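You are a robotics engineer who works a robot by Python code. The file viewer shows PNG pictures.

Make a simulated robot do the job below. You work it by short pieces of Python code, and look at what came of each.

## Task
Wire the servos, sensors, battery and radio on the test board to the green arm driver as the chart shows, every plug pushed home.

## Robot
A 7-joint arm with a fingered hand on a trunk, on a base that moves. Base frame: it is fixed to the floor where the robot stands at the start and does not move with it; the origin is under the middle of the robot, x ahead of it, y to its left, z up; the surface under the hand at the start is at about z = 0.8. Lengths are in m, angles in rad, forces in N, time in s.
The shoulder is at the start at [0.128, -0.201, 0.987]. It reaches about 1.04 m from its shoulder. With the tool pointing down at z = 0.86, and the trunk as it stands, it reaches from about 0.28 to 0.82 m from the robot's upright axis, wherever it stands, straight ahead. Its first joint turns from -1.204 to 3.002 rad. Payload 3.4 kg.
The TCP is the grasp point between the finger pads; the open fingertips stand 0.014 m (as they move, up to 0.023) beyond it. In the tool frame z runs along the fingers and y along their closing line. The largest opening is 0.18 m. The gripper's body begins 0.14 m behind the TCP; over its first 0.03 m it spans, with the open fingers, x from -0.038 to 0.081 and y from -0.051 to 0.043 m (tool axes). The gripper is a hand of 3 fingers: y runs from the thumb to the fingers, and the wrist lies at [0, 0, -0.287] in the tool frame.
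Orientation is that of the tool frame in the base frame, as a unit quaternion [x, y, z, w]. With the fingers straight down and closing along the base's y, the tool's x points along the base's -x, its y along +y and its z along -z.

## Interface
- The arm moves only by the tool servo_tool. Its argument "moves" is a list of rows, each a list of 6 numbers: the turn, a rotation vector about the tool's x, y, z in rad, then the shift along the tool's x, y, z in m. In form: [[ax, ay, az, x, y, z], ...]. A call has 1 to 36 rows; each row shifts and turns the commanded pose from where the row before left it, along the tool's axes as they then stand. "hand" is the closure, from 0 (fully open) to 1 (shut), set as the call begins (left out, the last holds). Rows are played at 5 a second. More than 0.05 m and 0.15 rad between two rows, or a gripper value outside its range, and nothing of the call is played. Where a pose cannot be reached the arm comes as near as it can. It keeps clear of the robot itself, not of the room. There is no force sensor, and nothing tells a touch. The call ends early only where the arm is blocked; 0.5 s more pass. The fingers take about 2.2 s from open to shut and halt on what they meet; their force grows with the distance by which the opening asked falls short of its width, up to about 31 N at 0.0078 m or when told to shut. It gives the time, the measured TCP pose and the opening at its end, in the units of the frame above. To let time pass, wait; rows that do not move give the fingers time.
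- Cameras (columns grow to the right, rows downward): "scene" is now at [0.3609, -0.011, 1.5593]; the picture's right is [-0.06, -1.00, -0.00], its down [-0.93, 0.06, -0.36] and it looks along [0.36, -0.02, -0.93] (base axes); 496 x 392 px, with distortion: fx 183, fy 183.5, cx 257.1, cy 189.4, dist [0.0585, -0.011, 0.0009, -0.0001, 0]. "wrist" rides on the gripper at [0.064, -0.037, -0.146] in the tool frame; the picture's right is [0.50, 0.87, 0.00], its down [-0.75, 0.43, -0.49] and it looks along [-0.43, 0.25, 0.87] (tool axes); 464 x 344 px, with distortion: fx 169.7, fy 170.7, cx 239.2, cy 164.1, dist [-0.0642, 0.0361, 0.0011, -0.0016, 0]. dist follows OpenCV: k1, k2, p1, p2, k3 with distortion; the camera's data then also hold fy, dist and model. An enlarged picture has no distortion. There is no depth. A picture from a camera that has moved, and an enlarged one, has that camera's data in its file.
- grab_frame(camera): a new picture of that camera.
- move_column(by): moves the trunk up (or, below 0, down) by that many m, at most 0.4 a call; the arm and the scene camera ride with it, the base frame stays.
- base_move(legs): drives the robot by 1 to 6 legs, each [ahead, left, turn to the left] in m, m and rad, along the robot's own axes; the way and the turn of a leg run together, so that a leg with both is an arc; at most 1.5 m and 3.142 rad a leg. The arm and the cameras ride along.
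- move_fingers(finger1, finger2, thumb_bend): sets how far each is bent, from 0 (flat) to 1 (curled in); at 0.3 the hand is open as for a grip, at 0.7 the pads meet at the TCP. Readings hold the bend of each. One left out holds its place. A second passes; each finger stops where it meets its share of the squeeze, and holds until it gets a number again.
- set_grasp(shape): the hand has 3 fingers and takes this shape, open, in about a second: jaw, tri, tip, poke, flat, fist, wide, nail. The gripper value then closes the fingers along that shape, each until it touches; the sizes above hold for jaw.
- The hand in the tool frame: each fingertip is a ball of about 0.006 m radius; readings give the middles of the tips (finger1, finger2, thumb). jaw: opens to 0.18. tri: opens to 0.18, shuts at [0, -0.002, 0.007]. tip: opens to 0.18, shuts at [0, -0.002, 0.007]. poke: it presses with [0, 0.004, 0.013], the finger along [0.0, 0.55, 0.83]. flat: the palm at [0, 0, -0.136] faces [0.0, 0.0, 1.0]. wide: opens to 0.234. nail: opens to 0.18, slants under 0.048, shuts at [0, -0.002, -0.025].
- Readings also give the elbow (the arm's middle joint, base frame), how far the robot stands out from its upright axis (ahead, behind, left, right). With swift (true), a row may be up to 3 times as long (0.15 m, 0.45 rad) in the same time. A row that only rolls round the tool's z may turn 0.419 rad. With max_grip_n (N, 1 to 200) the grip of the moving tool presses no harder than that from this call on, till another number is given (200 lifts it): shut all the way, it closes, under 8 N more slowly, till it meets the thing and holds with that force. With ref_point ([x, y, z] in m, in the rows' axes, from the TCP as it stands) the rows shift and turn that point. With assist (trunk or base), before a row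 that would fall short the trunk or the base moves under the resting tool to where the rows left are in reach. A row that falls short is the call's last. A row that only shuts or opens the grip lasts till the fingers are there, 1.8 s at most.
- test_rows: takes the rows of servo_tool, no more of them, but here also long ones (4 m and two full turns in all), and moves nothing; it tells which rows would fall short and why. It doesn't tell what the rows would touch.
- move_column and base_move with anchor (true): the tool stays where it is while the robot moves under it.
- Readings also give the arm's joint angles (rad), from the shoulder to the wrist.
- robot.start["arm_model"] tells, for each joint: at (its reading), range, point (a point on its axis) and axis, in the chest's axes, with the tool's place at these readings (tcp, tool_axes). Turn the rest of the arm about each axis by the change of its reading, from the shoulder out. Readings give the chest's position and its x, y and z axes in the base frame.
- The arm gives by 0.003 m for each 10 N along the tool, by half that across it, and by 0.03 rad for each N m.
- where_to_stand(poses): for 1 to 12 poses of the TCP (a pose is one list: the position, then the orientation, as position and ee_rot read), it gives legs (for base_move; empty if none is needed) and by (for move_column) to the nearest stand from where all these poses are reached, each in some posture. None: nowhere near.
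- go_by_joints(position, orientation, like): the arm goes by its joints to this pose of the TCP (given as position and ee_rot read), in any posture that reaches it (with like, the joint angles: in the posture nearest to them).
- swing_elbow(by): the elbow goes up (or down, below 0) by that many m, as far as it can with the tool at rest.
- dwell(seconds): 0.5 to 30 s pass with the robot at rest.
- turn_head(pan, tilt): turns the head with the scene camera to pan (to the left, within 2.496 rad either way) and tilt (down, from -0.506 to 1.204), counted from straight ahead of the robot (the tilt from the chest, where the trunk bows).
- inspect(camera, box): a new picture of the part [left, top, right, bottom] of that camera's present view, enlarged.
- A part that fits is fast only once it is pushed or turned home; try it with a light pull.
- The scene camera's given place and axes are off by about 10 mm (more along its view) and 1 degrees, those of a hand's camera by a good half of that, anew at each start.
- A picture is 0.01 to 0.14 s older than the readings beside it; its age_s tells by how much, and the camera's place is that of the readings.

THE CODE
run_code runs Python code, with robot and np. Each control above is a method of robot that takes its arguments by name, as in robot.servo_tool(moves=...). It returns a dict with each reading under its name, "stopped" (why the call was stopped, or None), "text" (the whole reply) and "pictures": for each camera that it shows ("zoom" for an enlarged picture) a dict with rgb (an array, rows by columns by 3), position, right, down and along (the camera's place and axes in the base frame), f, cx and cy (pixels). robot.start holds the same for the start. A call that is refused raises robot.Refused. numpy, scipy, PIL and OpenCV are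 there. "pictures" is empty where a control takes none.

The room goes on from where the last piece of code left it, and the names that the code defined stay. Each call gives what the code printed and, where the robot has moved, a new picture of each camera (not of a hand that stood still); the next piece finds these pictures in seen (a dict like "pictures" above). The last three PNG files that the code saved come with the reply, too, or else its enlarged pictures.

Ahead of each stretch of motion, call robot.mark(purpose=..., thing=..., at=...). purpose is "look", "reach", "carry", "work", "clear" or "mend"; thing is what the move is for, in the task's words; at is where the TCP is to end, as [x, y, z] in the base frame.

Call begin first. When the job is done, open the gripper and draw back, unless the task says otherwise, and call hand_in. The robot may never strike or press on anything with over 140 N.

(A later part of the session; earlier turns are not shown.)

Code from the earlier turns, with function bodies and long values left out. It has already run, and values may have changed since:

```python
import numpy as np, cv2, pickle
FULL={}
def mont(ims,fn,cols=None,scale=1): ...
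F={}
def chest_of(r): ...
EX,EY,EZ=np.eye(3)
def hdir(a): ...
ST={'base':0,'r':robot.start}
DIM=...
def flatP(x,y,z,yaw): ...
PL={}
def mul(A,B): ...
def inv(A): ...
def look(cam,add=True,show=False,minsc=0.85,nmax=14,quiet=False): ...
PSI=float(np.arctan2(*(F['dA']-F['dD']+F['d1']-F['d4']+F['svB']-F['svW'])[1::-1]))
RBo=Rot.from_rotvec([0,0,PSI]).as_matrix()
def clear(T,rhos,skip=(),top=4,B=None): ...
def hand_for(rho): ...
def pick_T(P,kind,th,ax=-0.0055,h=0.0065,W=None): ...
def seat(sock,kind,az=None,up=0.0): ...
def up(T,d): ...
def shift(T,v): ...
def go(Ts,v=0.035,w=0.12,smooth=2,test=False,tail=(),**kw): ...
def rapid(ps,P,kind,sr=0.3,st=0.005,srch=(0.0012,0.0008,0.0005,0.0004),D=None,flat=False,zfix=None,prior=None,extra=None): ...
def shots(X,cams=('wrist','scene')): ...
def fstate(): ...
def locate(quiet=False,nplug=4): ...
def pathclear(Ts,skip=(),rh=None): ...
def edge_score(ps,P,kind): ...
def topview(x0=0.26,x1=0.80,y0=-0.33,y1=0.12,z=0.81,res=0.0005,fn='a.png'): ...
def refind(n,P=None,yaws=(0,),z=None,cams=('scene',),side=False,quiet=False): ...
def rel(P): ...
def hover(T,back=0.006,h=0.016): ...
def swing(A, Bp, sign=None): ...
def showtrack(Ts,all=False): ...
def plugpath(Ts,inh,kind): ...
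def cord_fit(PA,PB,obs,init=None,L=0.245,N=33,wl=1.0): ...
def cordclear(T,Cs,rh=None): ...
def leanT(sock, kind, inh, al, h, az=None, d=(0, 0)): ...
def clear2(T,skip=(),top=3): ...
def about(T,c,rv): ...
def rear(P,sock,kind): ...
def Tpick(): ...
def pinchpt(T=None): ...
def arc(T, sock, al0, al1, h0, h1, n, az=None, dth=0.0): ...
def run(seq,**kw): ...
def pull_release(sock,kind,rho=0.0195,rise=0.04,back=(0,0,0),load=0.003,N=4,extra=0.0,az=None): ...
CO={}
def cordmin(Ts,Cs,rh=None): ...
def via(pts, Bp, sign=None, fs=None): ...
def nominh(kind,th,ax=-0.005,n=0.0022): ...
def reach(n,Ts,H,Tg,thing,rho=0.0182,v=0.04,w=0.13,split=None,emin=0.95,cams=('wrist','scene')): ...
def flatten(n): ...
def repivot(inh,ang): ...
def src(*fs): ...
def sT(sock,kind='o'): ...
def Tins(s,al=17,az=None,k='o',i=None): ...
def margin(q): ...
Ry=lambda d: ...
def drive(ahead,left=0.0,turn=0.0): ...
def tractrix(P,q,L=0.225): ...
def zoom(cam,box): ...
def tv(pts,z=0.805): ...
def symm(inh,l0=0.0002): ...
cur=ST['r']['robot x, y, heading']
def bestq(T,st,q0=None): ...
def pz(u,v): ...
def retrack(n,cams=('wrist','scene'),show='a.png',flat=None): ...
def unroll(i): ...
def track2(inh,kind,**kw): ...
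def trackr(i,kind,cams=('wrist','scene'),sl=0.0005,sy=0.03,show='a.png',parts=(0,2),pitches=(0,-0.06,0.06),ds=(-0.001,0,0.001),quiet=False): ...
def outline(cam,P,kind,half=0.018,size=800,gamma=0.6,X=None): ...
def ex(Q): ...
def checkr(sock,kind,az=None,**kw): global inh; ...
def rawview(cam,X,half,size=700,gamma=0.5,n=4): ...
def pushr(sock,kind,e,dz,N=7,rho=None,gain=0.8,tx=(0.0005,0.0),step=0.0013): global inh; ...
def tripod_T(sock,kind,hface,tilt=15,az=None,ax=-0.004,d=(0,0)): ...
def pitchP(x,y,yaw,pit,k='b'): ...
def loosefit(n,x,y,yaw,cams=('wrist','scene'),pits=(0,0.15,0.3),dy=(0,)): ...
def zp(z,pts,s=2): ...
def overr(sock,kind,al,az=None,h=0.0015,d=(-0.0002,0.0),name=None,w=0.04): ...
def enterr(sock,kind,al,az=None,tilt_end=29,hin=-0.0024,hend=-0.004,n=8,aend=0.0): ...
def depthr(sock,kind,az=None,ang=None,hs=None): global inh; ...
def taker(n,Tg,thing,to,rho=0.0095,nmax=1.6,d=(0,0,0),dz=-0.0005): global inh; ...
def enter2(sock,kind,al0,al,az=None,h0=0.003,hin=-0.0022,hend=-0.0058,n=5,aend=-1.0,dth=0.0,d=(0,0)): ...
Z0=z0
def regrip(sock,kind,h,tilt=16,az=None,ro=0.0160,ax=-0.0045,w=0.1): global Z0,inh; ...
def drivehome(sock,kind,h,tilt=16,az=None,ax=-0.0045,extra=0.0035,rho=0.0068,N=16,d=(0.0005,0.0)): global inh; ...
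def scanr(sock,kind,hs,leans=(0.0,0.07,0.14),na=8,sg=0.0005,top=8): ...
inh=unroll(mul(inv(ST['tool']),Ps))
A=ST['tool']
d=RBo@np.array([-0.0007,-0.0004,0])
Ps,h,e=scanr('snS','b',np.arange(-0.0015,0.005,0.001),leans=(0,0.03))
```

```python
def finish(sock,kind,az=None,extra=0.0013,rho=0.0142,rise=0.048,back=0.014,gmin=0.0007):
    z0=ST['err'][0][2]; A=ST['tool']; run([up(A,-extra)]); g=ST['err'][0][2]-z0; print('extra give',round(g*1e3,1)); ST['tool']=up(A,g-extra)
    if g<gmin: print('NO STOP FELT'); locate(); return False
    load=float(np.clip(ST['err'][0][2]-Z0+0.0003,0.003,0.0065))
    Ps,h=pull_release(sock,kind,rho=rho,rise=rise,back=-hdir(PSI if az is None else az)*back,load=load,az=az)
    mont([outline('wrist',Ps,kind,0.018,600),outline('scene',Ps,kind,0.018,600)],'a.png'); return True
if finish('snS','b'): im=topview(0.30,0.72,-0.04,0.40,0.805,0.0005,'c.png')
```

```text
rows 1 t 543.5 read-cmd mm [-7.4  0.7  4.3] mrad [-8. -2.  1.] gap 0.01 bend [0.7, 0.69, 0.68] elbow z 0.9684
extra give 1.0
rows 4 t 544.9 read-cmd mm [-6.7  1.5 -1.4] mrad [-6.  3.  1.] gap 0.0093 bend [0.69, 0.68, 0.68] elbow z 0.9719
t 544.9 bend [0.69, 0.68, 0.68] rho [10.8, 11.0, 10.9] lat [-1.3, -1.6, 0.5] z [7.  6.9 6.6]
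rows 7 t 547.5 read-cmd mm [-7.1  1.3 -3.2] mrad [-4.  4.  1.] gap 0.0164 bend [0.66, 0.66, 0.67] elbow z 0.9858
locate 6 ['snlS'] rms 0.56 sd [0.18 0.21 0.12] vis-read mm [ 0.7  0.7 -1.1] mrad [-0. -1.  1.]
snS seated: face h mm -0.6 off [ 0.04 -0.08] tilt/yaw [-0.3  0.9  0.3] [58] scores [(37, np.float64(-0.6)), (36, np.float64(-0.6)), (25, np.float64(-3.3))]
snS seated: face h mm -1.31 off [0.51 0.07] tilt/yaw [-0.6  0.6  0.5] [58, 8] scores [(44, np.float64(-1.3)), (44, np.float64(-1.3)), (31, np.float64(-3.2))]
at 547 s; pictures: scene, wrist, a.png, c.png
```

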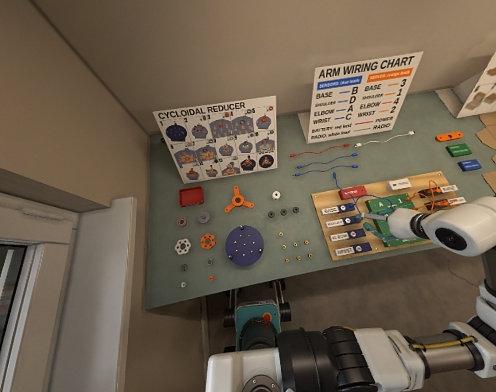

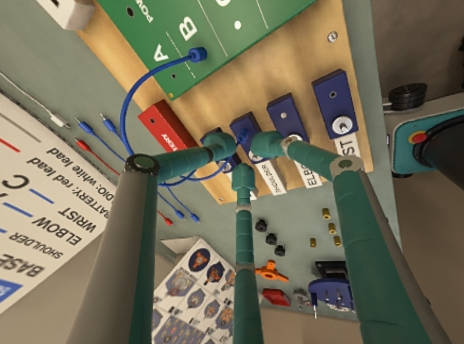

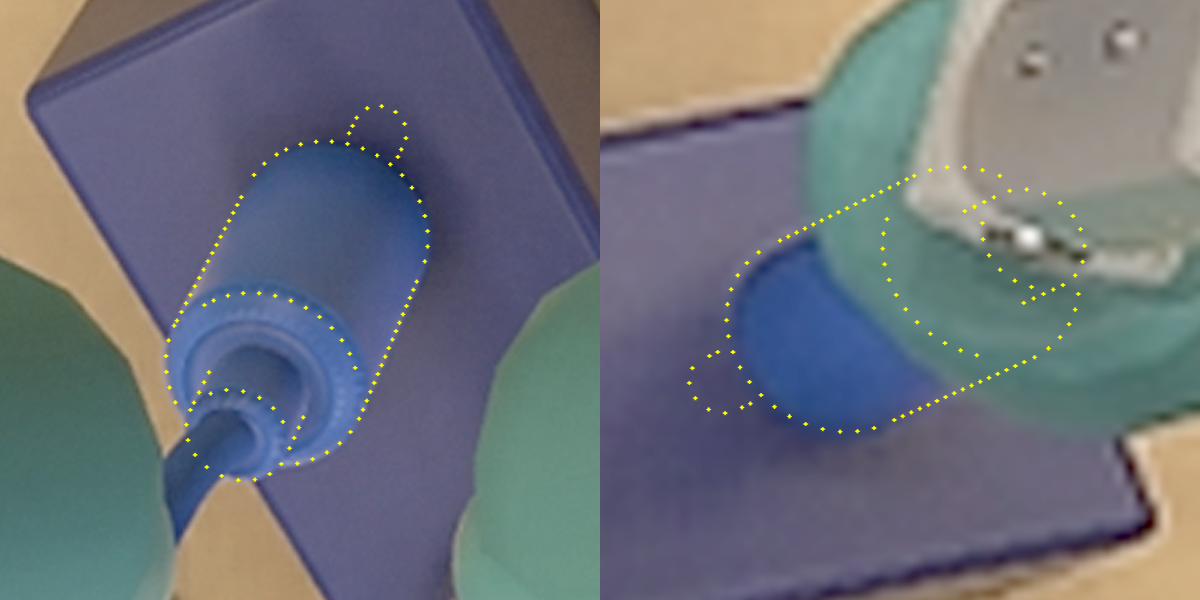

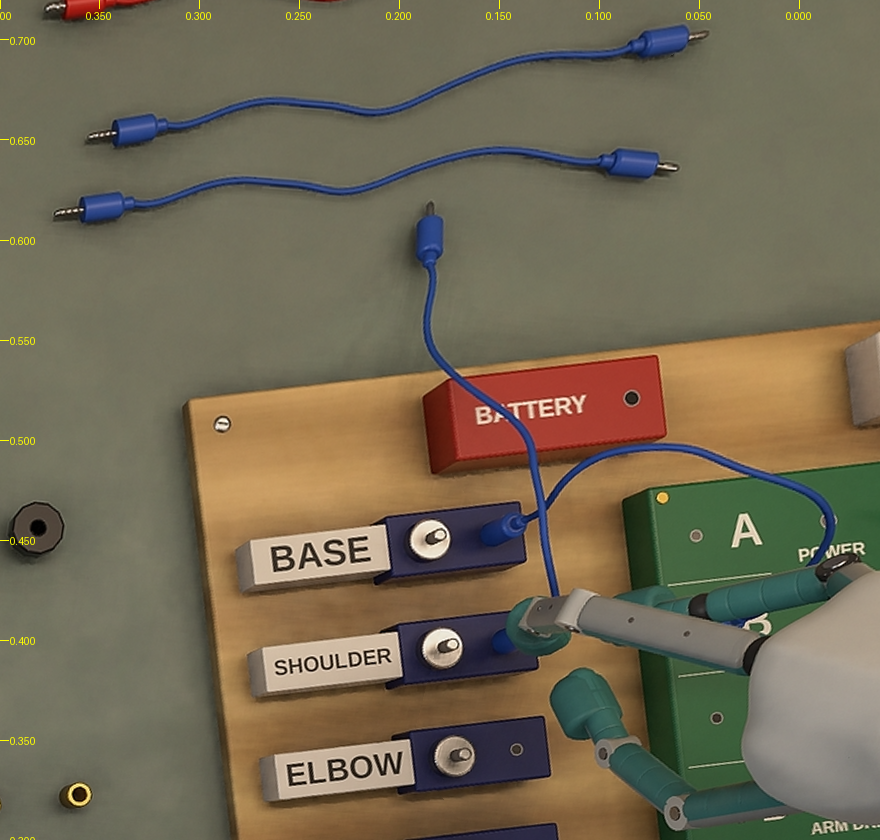

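```python
im=topview(0.26,0.62,-0.30,0.10,0.84,0.0005,'c.png')
P=loosefit('b2R',0.602,0.186,0.0)
CO['b2']=cord_fit(seat('snS','b'),PL['b2R'],[tv([(0.425,0.122),(0.465,0.128),(0.50,0.135),(0.52,0.157),(0.545,0.182),(0.57,0.184)]),(FULL['wrist'],[(225,163),(210,176),(190,178),(170,184)])],init=[[0.41,0.168,0.885],[0.45,0.175,0.885],[0.50,0.178,0.86],[0.55,0.19,0.825]])
print(CO['b2'][::4].round(3))
for n in('b3L','b3R','b4L','b4R'): refind(n)
```

```text
b2R [0.599  0.1871 0.8087] yaw -0.177 pitch -17.6 [0, 174] [122, 122, 122]
[[0.394 0.163 0.858]
 [0.408 0.17  0.883]
 [0.435 0.178 0.891]
 [0.464 0.179 0.886]
 [0.491 0.189 0.876]
 [0.516 0.202 0.864]
 [0.543 0.206 0.853]
 [0.563 0.198 0.832]
 [0.584 0.19  0.813]]
b3L [0.616  0.3502 0.8064] 1.737 [171] 126 0.86
b3R [0.6381 0.0848 0.806 ] -1.693 [177] 139 0.77
b4L [0.6546 0.3338 0.8064] 1.76 [170] 124 0.79
b4R [0.6988 0.0701 0.806 ] -1.406 [174] 115 1.13
at 547 s; pictures: c.png, a.png
```

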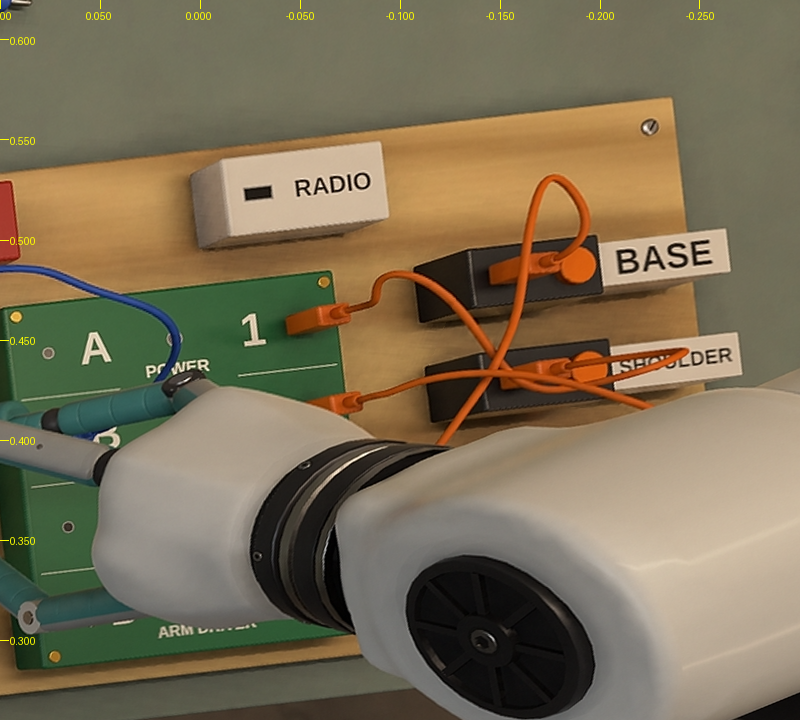

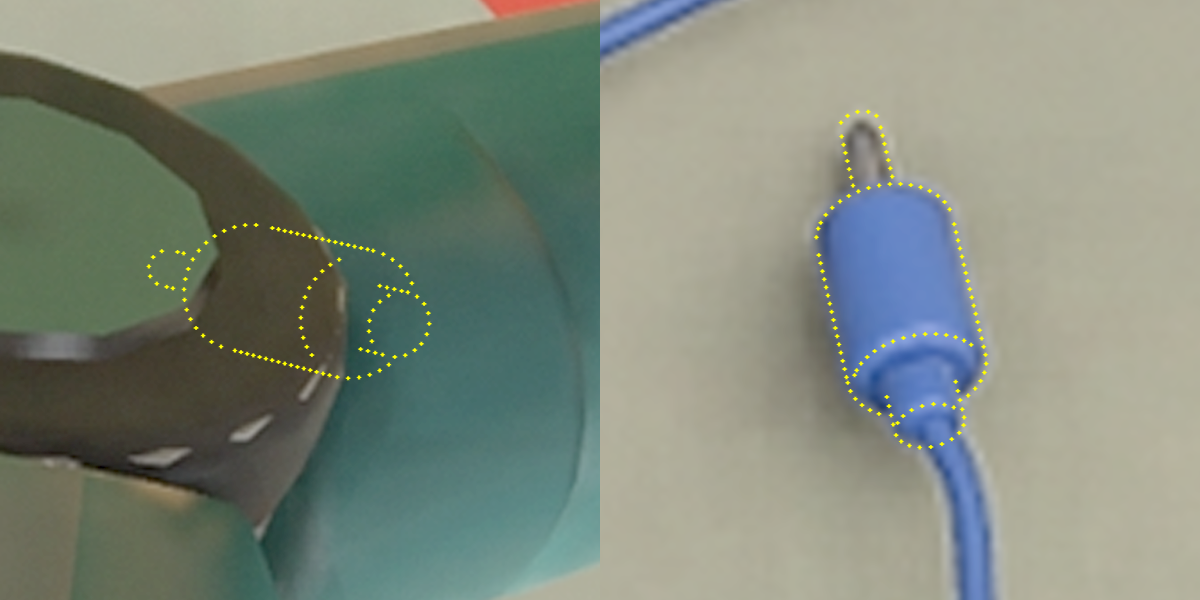

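```python
CO['b1']=cord_fit(seat('snB','b'),seat('dB','b'),[tv([(0.473,0.117),(0.49,0.10),(0.497,0.065),(0.487,0.025),(0.472,-0.005),(0.455,-0.016)]),(FULL['wrist'],[(180,61),(160,68),(137,86),(124,112),(125,140),(131,154)])],init=[[0.45,0.165,0.90],[0.455,0.13,0.94],[0.44,0.08,0.935],[0.415,0.066,0.90]])
print(CO['b1'][::4].round(3))
CO['o3']=cord_fit(seat('d2','o'),seat('svW','o'),[tv([(0.423,-0.095),(0.432,-0.125),(0.433,-0.155),(0.427,-0.19),(0.417,-0.225)],0.84)],init=[[0.415,-0.07,0.90],[0.40,-0.115,0.94],[0.36,-0.16,0.935],[0.335,-0.168,0.90]]); print(CO['o3'][::4].round(3))
Cs=list(CO.values()); ib=nominh('b',52,ax=-0.006,n=0.0025)
for a in (50,65,80,95,110,125):
    az=PSI+np.radians(a); T1=leanT('dA','b',ib,0,-0.005,az); T1=about(T1,pinchpt(T1),np.cross(EZ,hdir(az))*np.radians(8)); T2=tripod_T('dA','b',0.009,16,az,-0.0045); T3=up(T2,-0.012)
    print(a,[(clear(T,rh,top=1)[0],cordclear(T,Cs,rh)) for T,rh in ((T1,[0.006,0.011,0.011]),(T2,[0.016]*3),(T3,[0.0105]*3))],[round(float(bestq(T,tuple(ST['r']['robot x, y, heading']))[0]),2) for T in (T1,T2)] if not globals().update(cur=ST['r']['robot x, y, heading'],ch=chest_of(ST['r'])) else '')
```

```text
[[0.446 0.169 0.858]
 [0.451 0.167 0.887]
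 [0.46  0.158 0.912]
 [0.456 0.137 0.932]
 [0.444 0.112 0.939]
 [0.431 0.087 0.935]
 [0.416 0.072 0.915]
 [0.405 0.069 0.889]
 [0.401 0.067 0.86 ]]
[[ 0.416 -0.06   0.86 ]
 [ 0.417 -0.065  0.889]
 [ 0.416 -0.08   0.913]
 [ 0.406 -0.101  0.931]
 [ 0.39  -0.124  0.939]
 [ 0.369 -0.143  0.934]
 [ 0.349 -0.156  0.919]
 [ 0.333 -0.164  0.896]
 [ 0.327 -0.167  0.868]]
50 [((5.3, 'driver', 'f1.47'), (np.float64(-11.4), 'cam', np.float64(171.5))), ((13.3, 'driver', 'f1.0'), (np.float64(16.4), 'f2.22', np.float64(117.25))), ((2.8, 'driver', 'f1.0'), (np.float64(15.0), 'f2.34', np.float64(116.25)))] [0.42, 0.23]
65 [((5.3, 'driver', 'f1.47'), (np.float64(-0.3), 'f2.15', np.float64(123.25))), ((13.3, 'driver', 'f1.0'), (np.float64(10.9), 'f2.19', np.float64(119.75))), ((2.8, 'driver', 'f1.0'), (np.float64(10.5), 'f2.21', np.float64(121.25)))] [0.3, 0.2]
80 [((5.3, 'driver', 'f1.47'), (np.float64(7.8), 'f2.50', np.float64(125.25))), ((10.6, 'cab_dB', 'f2.50'), (np.float64(3.0), 'f2.17', np.float64(121.25))), ((2.8, 'driver', 'f1.0'), (np.float64(1.7), 'f2.20', np.float64(122.0)))] [0.16, 0.16]
95 [((5.3, 'driver', 'f1.47'), (np.float64(0.1), 'f1.38', np.float64(5.25))), ((4.6, 'cab_dB', 'f2.50'), (np.float64(-5.6), 'f2.16', np.float64(121.75))), ((2.8, 'driver', 'f1.0'), (np.float64(-7.6), 'f2.20', np.float64(122.25)))] [0.01, 0.12]
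110 [((5.3, 'driver', 'f1.47'), (np.float64(19.8), 'f2.49', np.float64(125.5))), ((2.9, 'cab_dB', 'f2.50'), (np.float64(-3.3), 'f2.15', np.float64(122.25))), ((2.8, 'driver', 'f1.0'), (np.float64(-1.6), 'f2.19', np.float64(122.5)))] [-0.38, 0.09]
125 [((5.3, 'driver', 'f1.47'), (np.float64(24.9), 'f2.47', np.float64(126.75))), ((4.7, 'cab_dB', 'f2.50'), (np.float64(5.2), 'f2.50', np.float64(124.75))), ((2.8, 'driver', 'f1.0'), (np.float64(7.5), 'f2.19', np.float64(122.25)))] [-2.11, 0.06]
at 547 s; pictures: none, as the robot has not moved
```

```python
P=PL['b3L']; PL['b3L']=flatP(*P[0],1.70); P=PL['b4L']; PL['b4L']=flatP(*P[0],1.725)
for th in (52,56,60):
    Tg=pick_T(PL['b3L'],'b',np.radians(th),ax=-0.005,h=0.0066); print(th,clear(Tg,[0.0155]*3))
TH=np.radians(57); RO=0.0155; Tg=pick_T(PL['b3L'],'b',TH,ax=-0.005,h=0.0062); H=hover(Tg,0.001,0.011)
A=ST['tool']; f,an,ro=swing(A,H); print(np.degrees([an,ro]))
Ts=[(np.array([0.375,0.205,0.92]),Ry(5)@f(0.12)),(np.array([0.44,0.29,0.925]),f(0.45)),(np.array([0.555,0.345,0.89]),f(0.85)),(H[0]+[-0.003,0.002,0.028],f(0.99)),H]
print(pathclear(Ts,rh=[RO]*3),cordmin(Ts,list(CO.values()),[RO]*3)); t_=go(Ts,v=0.04,w=0.13,test=True); print(t_); showtrack(Ts,True)
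```

```text
52 [(-4.0, 'b4L', 'f2.49'), (0.5, 'table', 'f2.0'), (1.6, 'b3L', 'th.0'), (56.3, 'board', 'th.30')]
56 [(-3.4, 'b4L', 'f2.49'), (0.6, 'table', 'f2.0'), (1.6, 'b3L', 'th.0'), (59.4, 'board', 'th.30')]
60 [(-2.7, 'b4L', 'f2.49'), (0.7, 'table', 'f2.0'), (1.2, 'b3L', 'f1.0'), (60.4, 'r1L', 'f2.50')]
[36.5514 94.1532]
(((2.9, 'b3L', 'f2.0'), 40), 41) (18.0, 'th.0', 0)
every row is in reach
[-0.2   1.53  1.22  2.08 -1.35  1.83  1.64] 0.0 elbow [ 0.054 -0.011  0.991] wrist [0.283 0.177 1.191]
[-0.22  1.86  0.95  1.84 -1.07  1.58  2.17] 0.0 elbow [0.128 0.013 1.087] wrist [0.404 0.211 1.199]
[-0.4   2.2   0.68  1.46 -0.62  1.33  2.46] 0.0 elbow [0.226 0.077 1.144] wrist [0.56  0.209 1.143]
[-0.56  2.36  0.59  1.22 -0.39  1.35  2.47] 0.0 elbow [0.283 0.116 1.135] wrist [0.633 0.194 1.097]
[-0.59  2.36  0.56  1.22 -0.36  1.3   2.44] 0.0 elbow [0.288 0.118 1.128] wrist [0.637 0.191 1.068]
max ik err mm 0.0
at 547 s; pictures: scene, wrist
```

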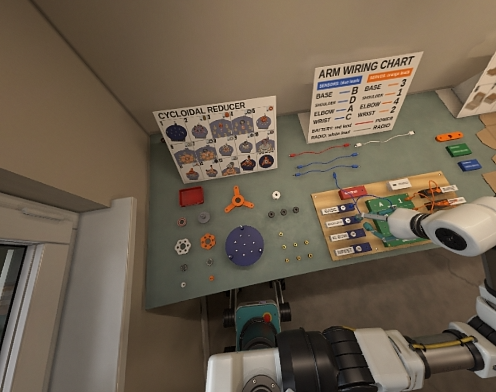

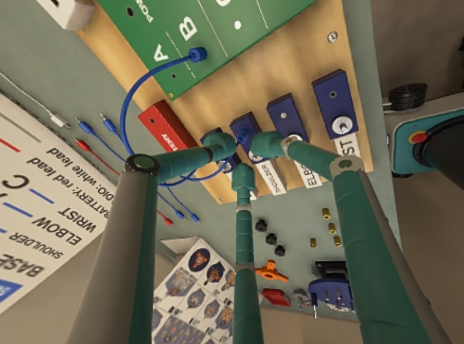

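```python
reach('b3L',Ts,H,Tg,'blue ELBOW lead, first plug',rho=RO,v=0.04); print(clear2(ST['tool']))
```

```text
rows 17 t 551.4 read-cmd mm [-5.9  0.1 -4.6] mrad [-2.  6.  1.] gap 0.0184 bend [0.66, 0.66, 0.66] elbow z 1.0742
locate 0 ['b2R', 'r1L'] rms 0.03 sd [0.62 0.89 0.51] vis-read mm [ 0.   1.6 -0.6] mrad [-1. -3. -1.]
tool-aim mm [ 0.5  -0.26 -0.93] mrad [-7.  2. -4.]
t 551.4 bend [0.66, 0.66, 0.66] rho [16.3, 16.1, 15.9] lat [0.2, 0.4, -0.2] z [6.8 7.  7.6]
b3L moved [-0.  -0.2 -0.2] yaw 1.706 pitch -0.5 roll 0.0 [120, 81] 155
tips in plug mm [[12.8, -0.9, 23.1], [-7.8, -14.2, 9.5], [-7.0, 13.2, 9.2]]
[(1.9, 'b4L', 'f2.47'), (2.2, 'b3L', 'th.0'), (3.3, 'b3L', 'f2.0')]
at 551 s; pictures: scene, wrist, a.png
```

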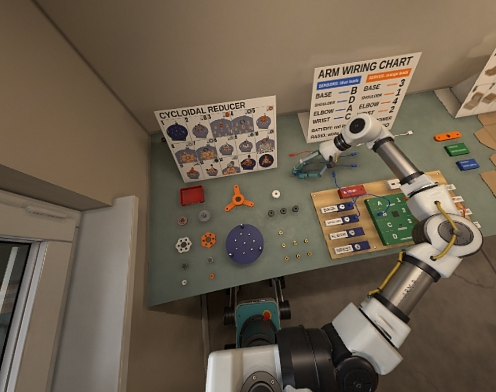

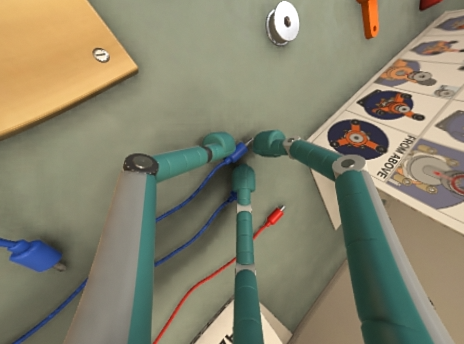

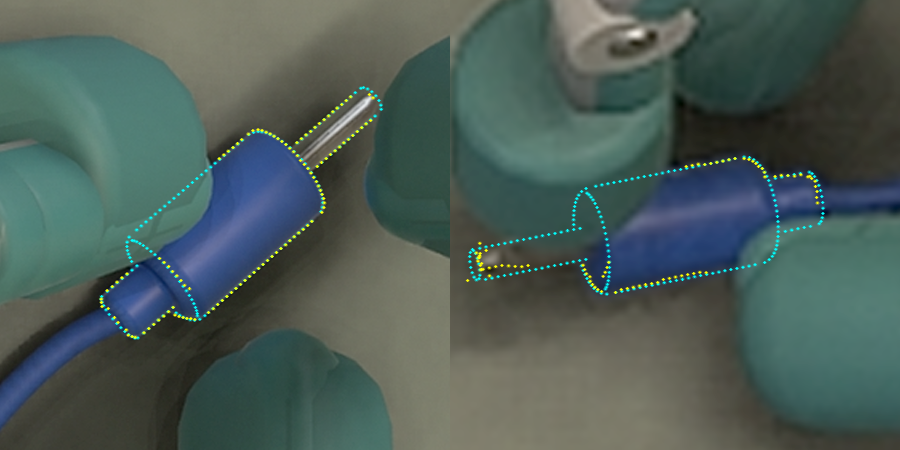

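```python
flatten('b3L'); TH=np.radians(60); Tg=pick_T(PL['b3L'],'b',TH,ax=-0.0045,h=0.0055)
ok=taker('b3L',Tg,'blue ELBOW lead, first plug','dA',dz=-0.0007)
```

```text
rows 4 t 552.7 read-cmd mm [-6.2  1.  -2.9] mrad [-3. -0. -3.] gap 0.0203 bend [0.66, 0.66, 0.65] elbow z 1.0754
locate 0 ['b2R', 'r1L'] rms 0.06 sd [0.61 0.88 0.5 ] vis-read mm [-0.7  1.2 -0.8] mrad [-2. -1. -2.]
tool-aim mm [-1.04  0.52  1.54] mrad [-1. -3. -4.]
t 552.7 bend [0.66, 0.66, 0.65] rho [16.3, 14.7, 15.3] lat [0.2, -0.1, -0.1] z [6.8 6.5 7.2]
b3L moved [ 0.  -0.1 -0.2] yaw 1.716 pitch 0.6 roll 0.0 [101, 42] 121
tips in plug mm [[16.1, 0.6, 12.7], [-4.7, -11.8, 1.5], [-4.5, 14.2, 0.6]]
tips over table [18.8  7.4  6.5]
rows 1 t 553.6 read-cmd mm [-6.2  0.9 -3.5] mrad [-3. -0. -3.] gap 0.0122 bend [0.69, 0.68, 0.67] elbow z 1.0754
t 553.6 bend [0.69, 0.68, 0.67] rho [8.1, 10.6, 10.8] lat [-0.6, -0.5, -0.1] z [4.8 5.7 7.3]
locate 0 ['b2R', 'r1L'] rms 0.05 sd [0.61 0.88 0.5 ] vis-read mm [-0.6  0.9 -0. ] mrad [-2. -0. -2.]
pinch dist 18.8 tips h [15.9  8.7  7. ]
inh [31, 14] scores [(36, np.float64(-0.7)), (36, np.float64(-0.7)), (36, np.float64(-0.6)), (35, np.float64(-0.9)), (35, np.float64(-0.9)), (34, np.float64(-1.3))] moved mm [0.2 1.1 0.3] deg [ 0.4 -3.5  3.2]
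theta 64.3 z in plug [ 0.43 -0.03 -0.9 ] tips in plug mm [[7.9, -0.2, 9.1], [-4.0, -9.4, 2.6], [-2.6, 9.2, 0.9]]
lowest mm -0.3
rows 6 t 555.2 read-cmd mm [-6.7  0.  -5.3] mrad [-4. -1. -5.] gap 0.0116 bend [0.69, 0.68, 0.67] elbow z 1.0895
t 555.2 bend [0.69, 0.68, 0.67] rho [7.9, 10.6, 10.8] lat [0.4, -0.5, -0.1] z [5.4 5.7 7.3]
locate 0 ['b2R', 'r1L'] rms 0.04 sd [0.7  0.95 0.52] vis-read mm [ 0.3  2.9 -0.3] mrad [1. 3. 0.]
fits [(45, [2.2, -0.2, -7.3]), (44, [2.1, -0.2, -7.0]), (44, [2.2, -0.2, -7.5]), (43, [2.0, -0.2, -6.9]), (43, [1.5, -0.1, -6.0])] [51, 12]
pinch 18.8 theta 51.9 z in plug [ 0.62 -0.   -0.79] tips in plug mm [[5.9, -0.3, 11.6], [-4.0, -9.3, 3.5], [-3.4, 9.4, 1.9]]
at 555 s; pictures: scene, wrist, a.png
```

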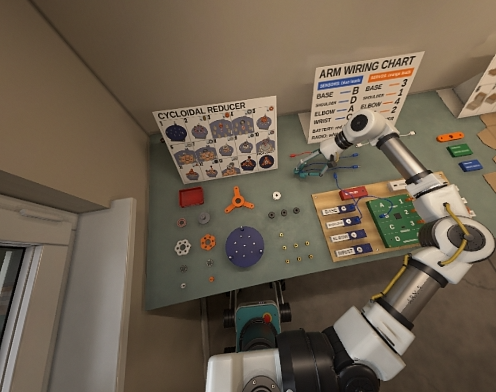

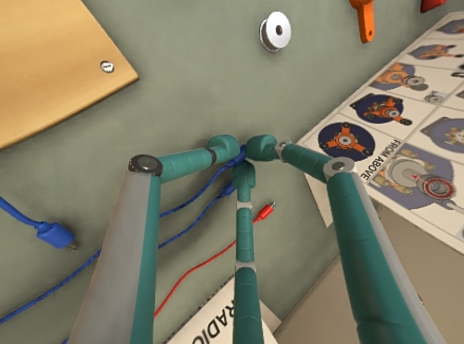

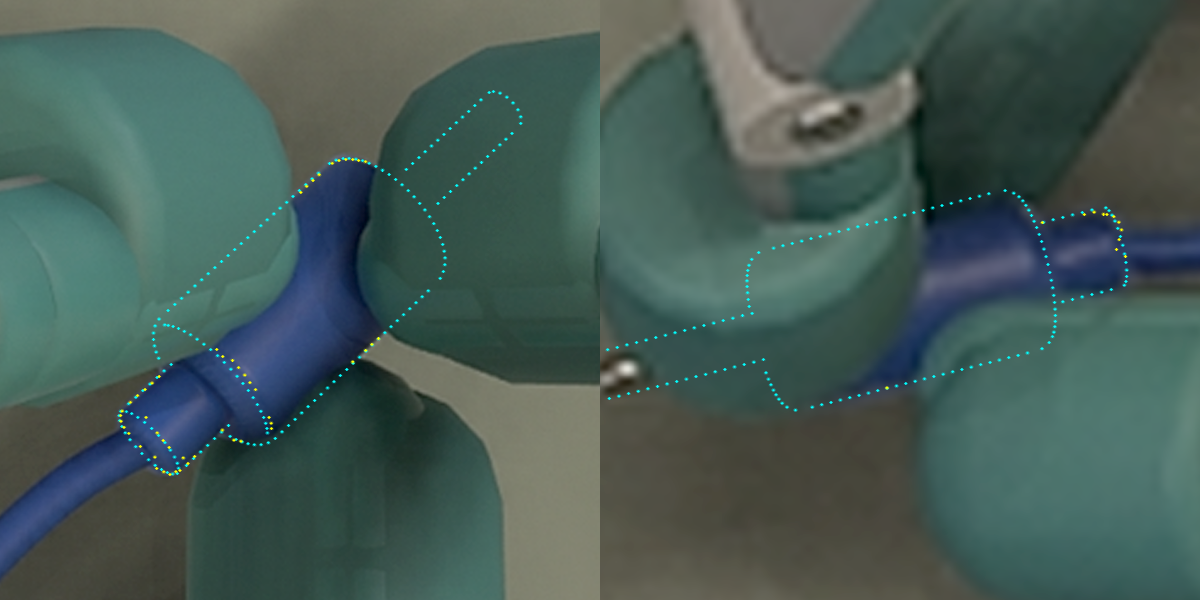

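```python
AZ=PSI+np.radians(76); AL=np.radians(11); Bp=leanT('dA','b',inh,AL,0.005,AZ)
Ts=via([(0.605,0.285,0.89),(0.555,0.21,0.94),(0.535,0.12,0.94),(0.50,0.06,0.905),(0.462,0.062,0.878)],Bp,sign=-1,fs=[0.1,0.35,0.65,0.92,1.0])
print(pathclear(Ts),cordmin(Ts,list(CO.values())),plugpath(Ts,inh,'b')); t_=go(Ts,v=0.028,w=0.13,test=True); print(t_); showtrack(Ts,True)
```

```text
swing, roll [  14. -167.]
(((10.2, 'cab_dB', 'f2.50'), 49), 50) (-0.9, 'f2.15', 38) (0.0047, 'driver', 26, 27)
every row is in reach
[-0.62  2.22  0.89  1.1  -0.64  1.57  2.26] 0.0 elbow [0.264 0.085 1.109] wrist [0.618 0.135 1.147]
[-0.42  2.07  0.78  1.11 -0.64  1.69  1.46] 0.0 elbow [0.204 0.049 1.114] wrist [0.555 0.046 1.189]
[-0.38  2.01  0.65  0.93 -0.6   1.8   0.37] 0.0 elbow [0.184 0.035 1.102] wrist [ 0.522 -0.06   1.177]
[-0.34  1.91  0.54  0.87 -0.59  1.82 -0.57] 0.0 elbow [0.156 0.017 1.076] wrist [ 0.477 -0.133  1.131]
[-0.16  1.75  0.48  1.04 -0.71  1.79 -0.74] 0.0 elbow [ 0.109 -0.001  1.044] wrist [ 0.437 -0.135  1.101]
[-0.05  1.65  0.46  1.15 -0.81  1.78 -0.67] 0.0 elbow [ 0.087 -0.007  1.018] wrist [ 0.421 -0.12   1.085]
max ik err mm 0.0
at 555 s; pictures: scene, wrist
```

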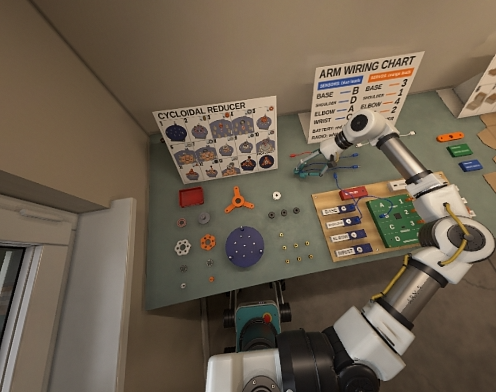

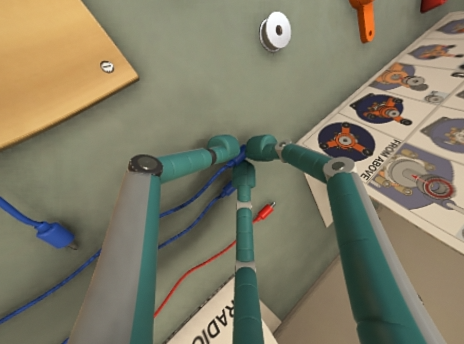

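```python
Cs=list(CO.values())
for a in (76,82,88,94,100):
    for al in (8,12):
        az=PSI+np.radians(a); o=[]
        for T in (leanT('dA','b',inh,np.radians(al),0.005,az),leanT('dA','b',inh,np.radians(al),-0.002,az)): o.append((float(cordclear(T,Cs)[0]),cordclear(T,Cs)[1]))
        T=arc(T,'dA',np.radians(al),0,-0.002,-0.005,1,az)[-1]; o.append((float(cordclear(T,Cs)[0]),cordclear(T,Cs)[1])); print(a,al,o,clear2(T,top=1),round(float(bestq(T,tuple(cur))[0]),2))
```

```text
76 8 [(1.9, 'f2.15'), (2.6, 'f2.16'), (6.1, 'f2.15')] [(3.7, 'driver', 'f1.47')] 0.2
76 12 [(-1.8, 'f2.16'), (-1.4, 'f2.17'), (3.6, 'f2.16')] [(5.5, 'driver', 'f1.47')] 0.2
82 8 [(5.3, 'f2.14'), (6.2, 'f2.15'), (8.8, 'f2.50')] [(3.7, 'driver', 'f1.47')] 0.14
82 12 [(1.4, 'f2.15'), (2.1, 'f2.16'), (7.3, 'f2.16')] [(5.5, 'driver', 'f1.47')] 0.15
88 8 [(7.0, 'f2.50'), (7.6, 'f1.40'), (3.5, 'f1.40')] [(3.7, 'driver', 'f1.47')] 0.08
88 12 [(4.7, 'f2.15'), (5.5, 'f2.16'), (9.1, 'f1.35')] [(5.5, 'driver', 'f1.47')] 0.1
94 8 [(7.3, 'f1.36'), (4.3, 'f1.38'), (-0.3, 'f1.38')] [(3.7, 'driver', 'f1.47')] 0.03
94 12 [(7.1, 'f2.50'), (8.8, 'f2.50'), (5.7, 'f1.36')] [(5.5, 'driver', 'f1.47')] 0.05
100 8 [(10.4, 'f2.50'), (8.9, 'f1.37'), (5.8, 'f1.38')] [(3.7, 'driver', 'f1.47')] -0.0
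100 12 [(8.4, 'f2.50'), (10.1, 'f2.50'), (9.8, 'f1.36')] [(5.5, 'driver', 'f1.47')] 0.0
at 555 s; pictures: none, as the robot has not moved
```

```python
AZ=PSI+np.radians(86); AL=np.radians(11); Bp=leanT('dA','b',inh,AL,0.005,AZ)
Ts=via([(0.605,0.285,0.89),(0.555,0.21,0.94),(0.535,0.12,0.94),(0.50,0.065,0.905),(0.462,0.068,0.874)],Bp,sign=-1,fs=[0.1,0.35,0.65,0.92,1.0])
cm=cordmin(Ts,Cs); print(pathclear(Ts),cm,plugpath(Ts,inh,'b')); t_=go(Ts,v=0.028,w=0.13,test=True); print(t_)
if t_.startswith('every') and cm[0]>2:
    PL.pop('b3R',None); go(Ts,v=0.028,w=0.13); fstate(); e=checkr('dA','b',AZ); im=topview(0.33,0.74,-0.08,0.38,0.805,0.0005,'c.png')
```

```text
swing, roll [  11. -176.]
(((10.2, 'cab_dB', 'f2.50'), 50), 51) (4.6, 'f2.15', 38) (0.0047, 'driver', 26, 27)
every row is in reach
rows 27 t 561.2 read-cmd mm [-5.8 -0.5 -2.1] mrad [ -5.   1. -10.] gap 0.0117 bend [0.7, 0.68, 0.67] elbow z 1.0183
t 561.2 bend [0.7, 0.68, 0.67] rho [7.9, 10.6, 11.1] lat [0.4, -0.5, -0.4] z [5.4 5.7 5.5]
locate 5 ['batT', 'snlE'] rms 0.57 sd [0.1  0.12 0.14] vis-read mm [-0.4  2.7 -1.5] mrad [ 1. -0.  4.]
fits [(54, [-0.4, -0.1, 0.1]), (54, [-0.3, 0.0, 0.1]), (53, [-0.4, -0.1, 0.1]), (53, [-0.3, 0.0, 0.1]), (53, [-0.4, -0.1, 0.1])] [48, 53]
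pinch 18.8 theta 52.6 z in plug [ 0.61 -0.   -0.79] tips in plug mm [[6.1, 0.0, 11.7], [-3.9, -8.9, 3.7], [-4.7, 9.9, 3.3]]
rear off mm [0.17 5.87] gap if upright 19.98
dA tip off mm [-0.2  -1.08] tip h 7.09 face h 19.99 tilt/yaw deg [-12.1   0.6  -0.2]
at 561 s; pictures: scene, wrist, a.png, c.png
```

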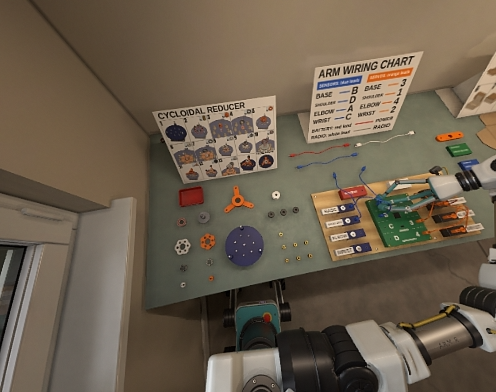

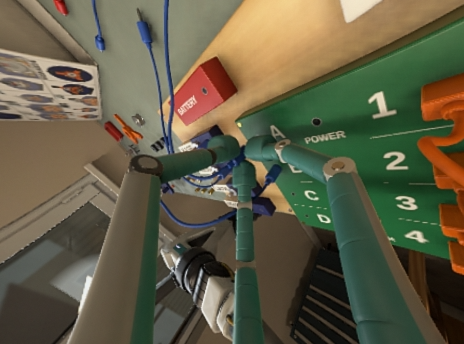

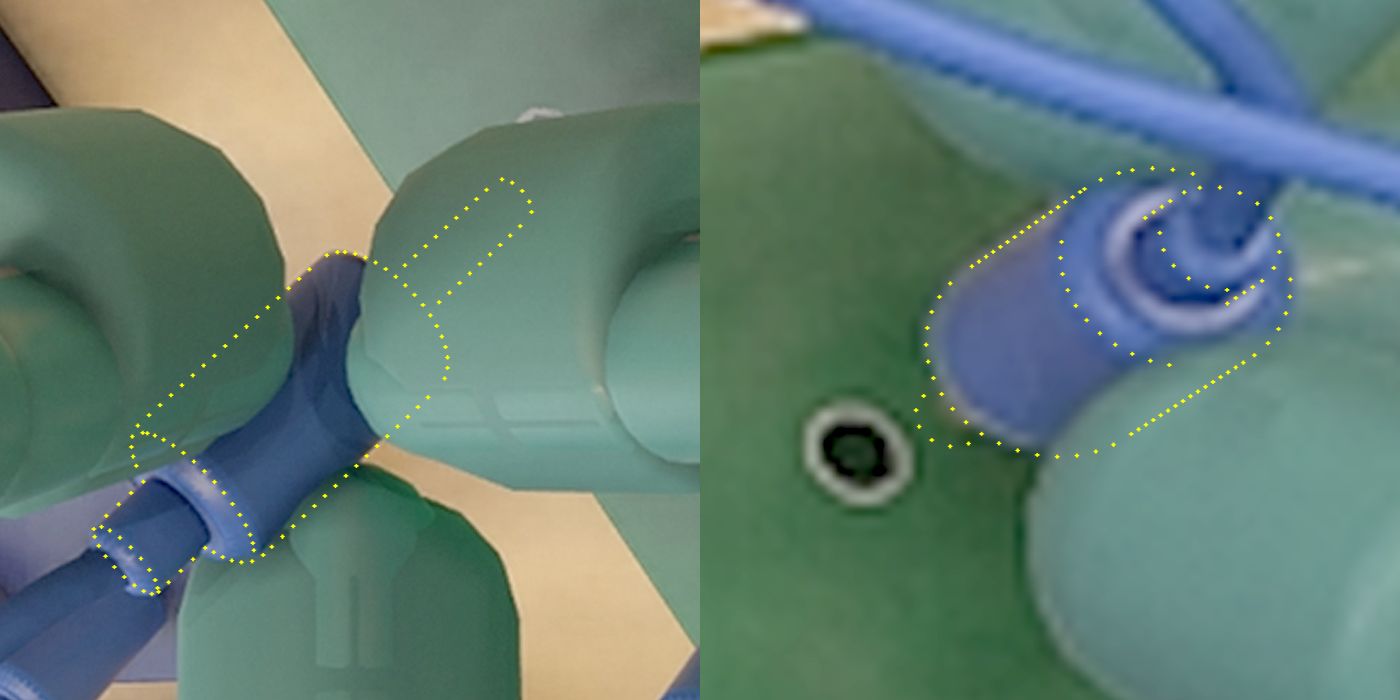

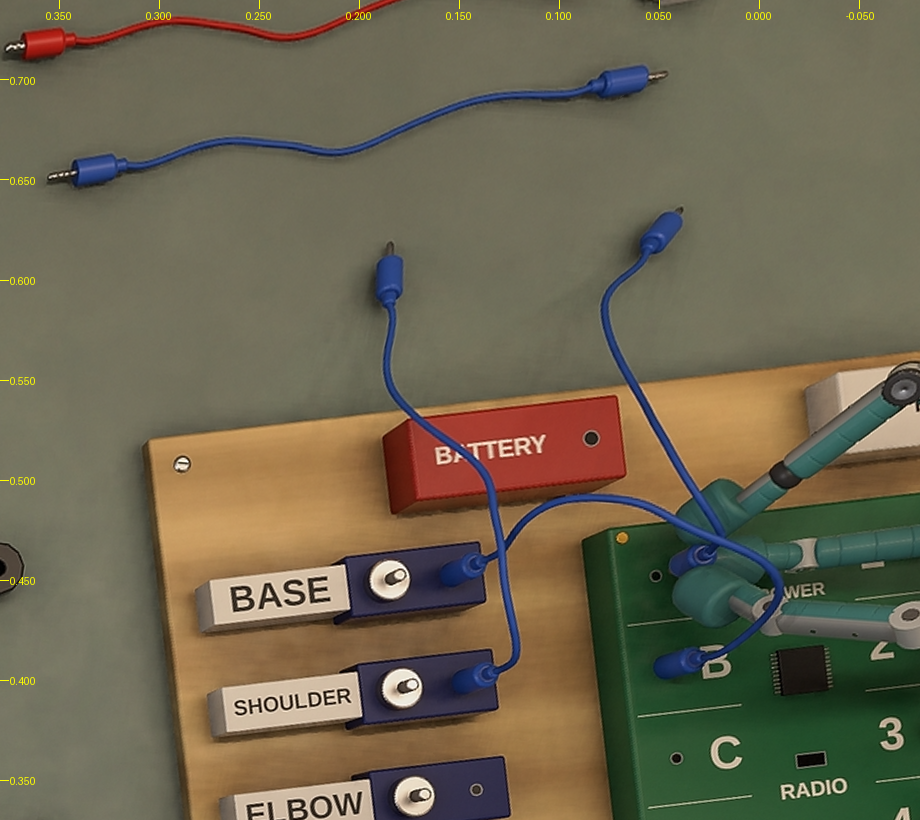

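```python
AL=np.radians(10); e=overr('dA','b',AL,az=AZ,h=0.0015,d=(0,0),name='driver jack A')
```

```text
rows 3 t 562.2 read-cmd mm [-7.1  1.  -2.7] mrad [-8.  3. -3.] gap 0.0117 bend [0.7, 0.68, 0.67] elbow z 1.0177
t 562.2 bend [0.7, 0.68, 0.67] rho [7.9, 10.6, 11.1] lat [0.4, -0.5, -0.4] z [5.4 5.7 5.5]
locate 5 ['batT', 'snlB', 'snlE', 'b2R'] rms 0.75 sd [0.1  0.1  0.13] vis-read mm [ 0.7  0.9 -1. ] mrad [3. 1. 1.]
fits [(55, [-0.1, -0.3, -0.2]), (55, [-0.1, -0.1, -0.0]), (54, [-0.1, -0.1, -0.0]), (54, [-0.0, -0.2, -0.1]), (54, [-0.1, -0.1, -0.0])] [46, 50]
pinch 18.8 theta 52.8 z in plug [ 0.6 -0.  -0.8] tips in plug mm [[6.1, 0.1, 11.6], [-4.0, -8.8, 3.7], [-4.8, 10.0, 3.2]]
rear off mm [0.01 5.48] gap if upright 14.53
dA tip off mm [-0.41 -0.43] tip h 1.43 face h 14.42 tilt/yaw deg [-10.3   0.8   0.2]
[(9.1, 'cab_dB', 'f2.50'), (10.3, 'driver', 'f1.47'), (17.1, 'cab_d1', 'f1.33')]
at 562 s; pictures: scene, wrist, a.png
```

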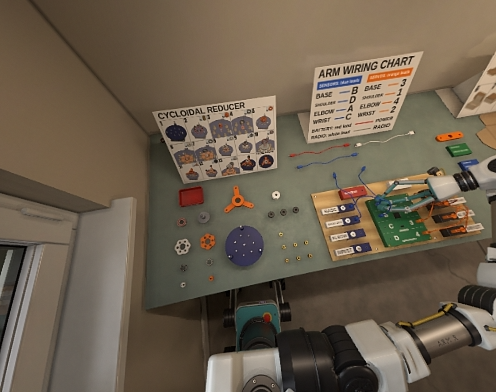

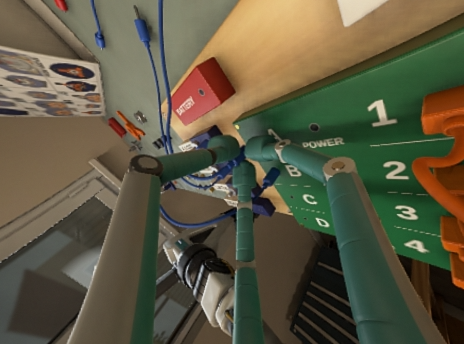

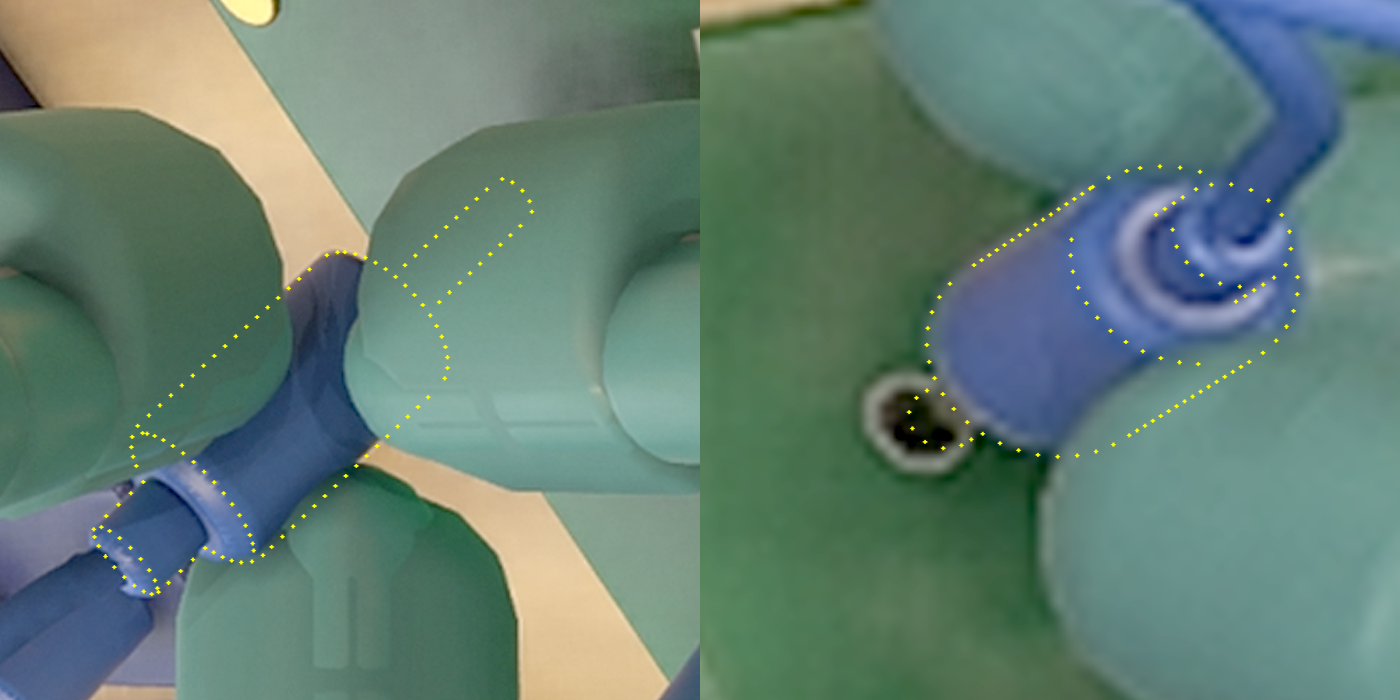

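```python
z0=ST['err'][0][2]; Ps,h,e=enter2('dA','b',AL,AL,az=AZ,h0=0.0014); print('give',(ST['err'][0][2]-z0)*1e3)
```

```text
[(3.4, 'driver', 'f1.47'), (9.3, 'cab_dB', 'f2.50'), (9.8, 'cab_d1', 'f1.34')]
rows 9 t 564.5 read-cmd mm [-6.3  1.2 -3.9] mrad [-3.  5.  2.] gap 0.0089 bend [0.68, 0.68, 0.68] elbow z 1.0155
t 564.5 bend [0.68, 0.68, 0.68] rho [10.0, 10.2, 9.2] lat [-0.2, 1.0, -0.3] z [6.9 6.9 6.4]
locate 4 ['batT', 'b2R'] rms 0.63 sd [0.16 0.17 0.17] vis-read mm [-0.6  1.4 -0.1] mrad [ 1. -0. -1.]
dA face h 14.44 expected 7.2 tilt [ 6.3 -5.2] [19, 0] [(10, np.float64(14.4)), (9, np.float64(9.3)), (8, np.float64(9.4)), (8, np.float64(9.7)), (7, np.float64(9.6)), (7, np.float64(9.4))]
rear off mm [ 3.81 -3.12] gap if upright 14.59
theta 38.7 z in plug [ 0.78  0.08 -0.62] tips in plug mm [[13.0, -1.1, 12.6], [4.1, -10.7, 0.1], [2.7, 5.4, 1.3]]
[(0.7, 'driver', 'f1.47'), (9.2, 'cab_dB', 'f2.50'), (10.2, 'cab_d1', 'f1.35')]
give -1.2593338112614205
at 564 s; pictures: scene, wrist, a.png
```

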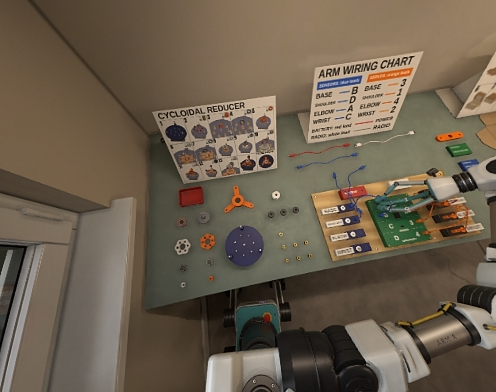

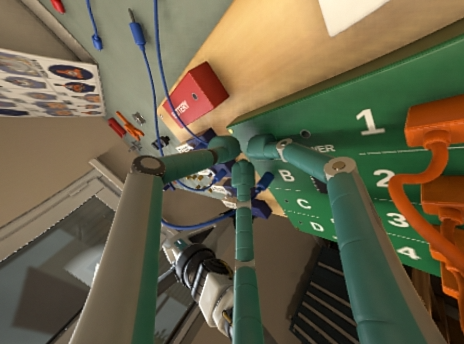

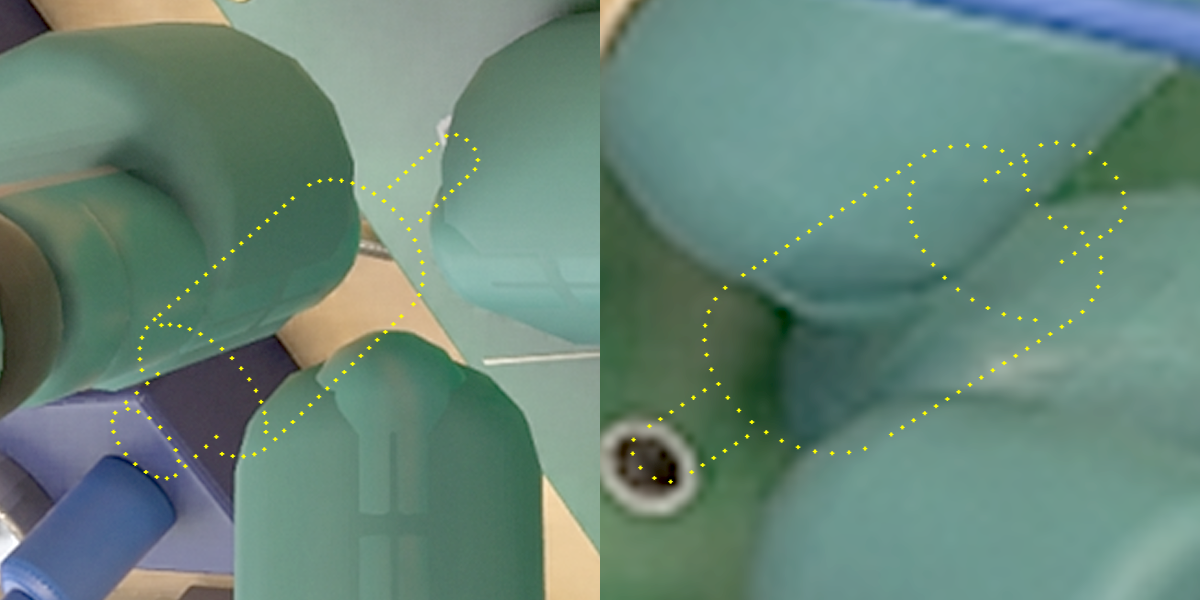

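```python
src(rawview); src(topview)
r1=robot.inspect(camera='scene',box=[315,145,425,255]); r2=robot.inspect(camera='wrist',box=[130,70,310,250])
from PIL import Image
a=Image.fromarray(r1['pictures']['zoom']['rgb']).resize((900,900),Image.LANCZOS); b=Image.fromarray(r2['pictures']['zoom']['rgb']).resize((900,900),Image.LANCZOS)
a.save('a.png'); b.save('b.png')
```

```text
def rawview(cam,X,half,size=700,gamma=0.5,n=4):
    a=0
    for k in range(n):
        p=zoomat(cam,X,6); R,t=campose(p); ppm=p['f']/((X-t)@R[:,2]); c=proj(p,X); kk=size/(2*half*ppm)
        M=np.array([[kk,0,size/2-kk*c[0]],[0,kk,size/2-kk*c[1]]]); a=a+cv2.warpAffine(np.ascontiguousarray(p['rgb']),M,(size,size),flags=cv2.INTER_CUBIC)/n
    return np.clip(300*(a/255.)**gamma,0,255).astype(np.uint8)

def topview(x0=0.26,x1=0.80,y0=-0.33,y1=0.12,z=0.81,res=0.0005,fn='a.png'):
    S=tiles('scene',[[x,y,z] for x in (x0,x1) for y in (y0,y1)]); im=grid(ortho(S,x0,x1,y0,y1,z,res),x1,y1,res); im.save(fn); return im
at 564 s; pictures: a.png, b.png
```

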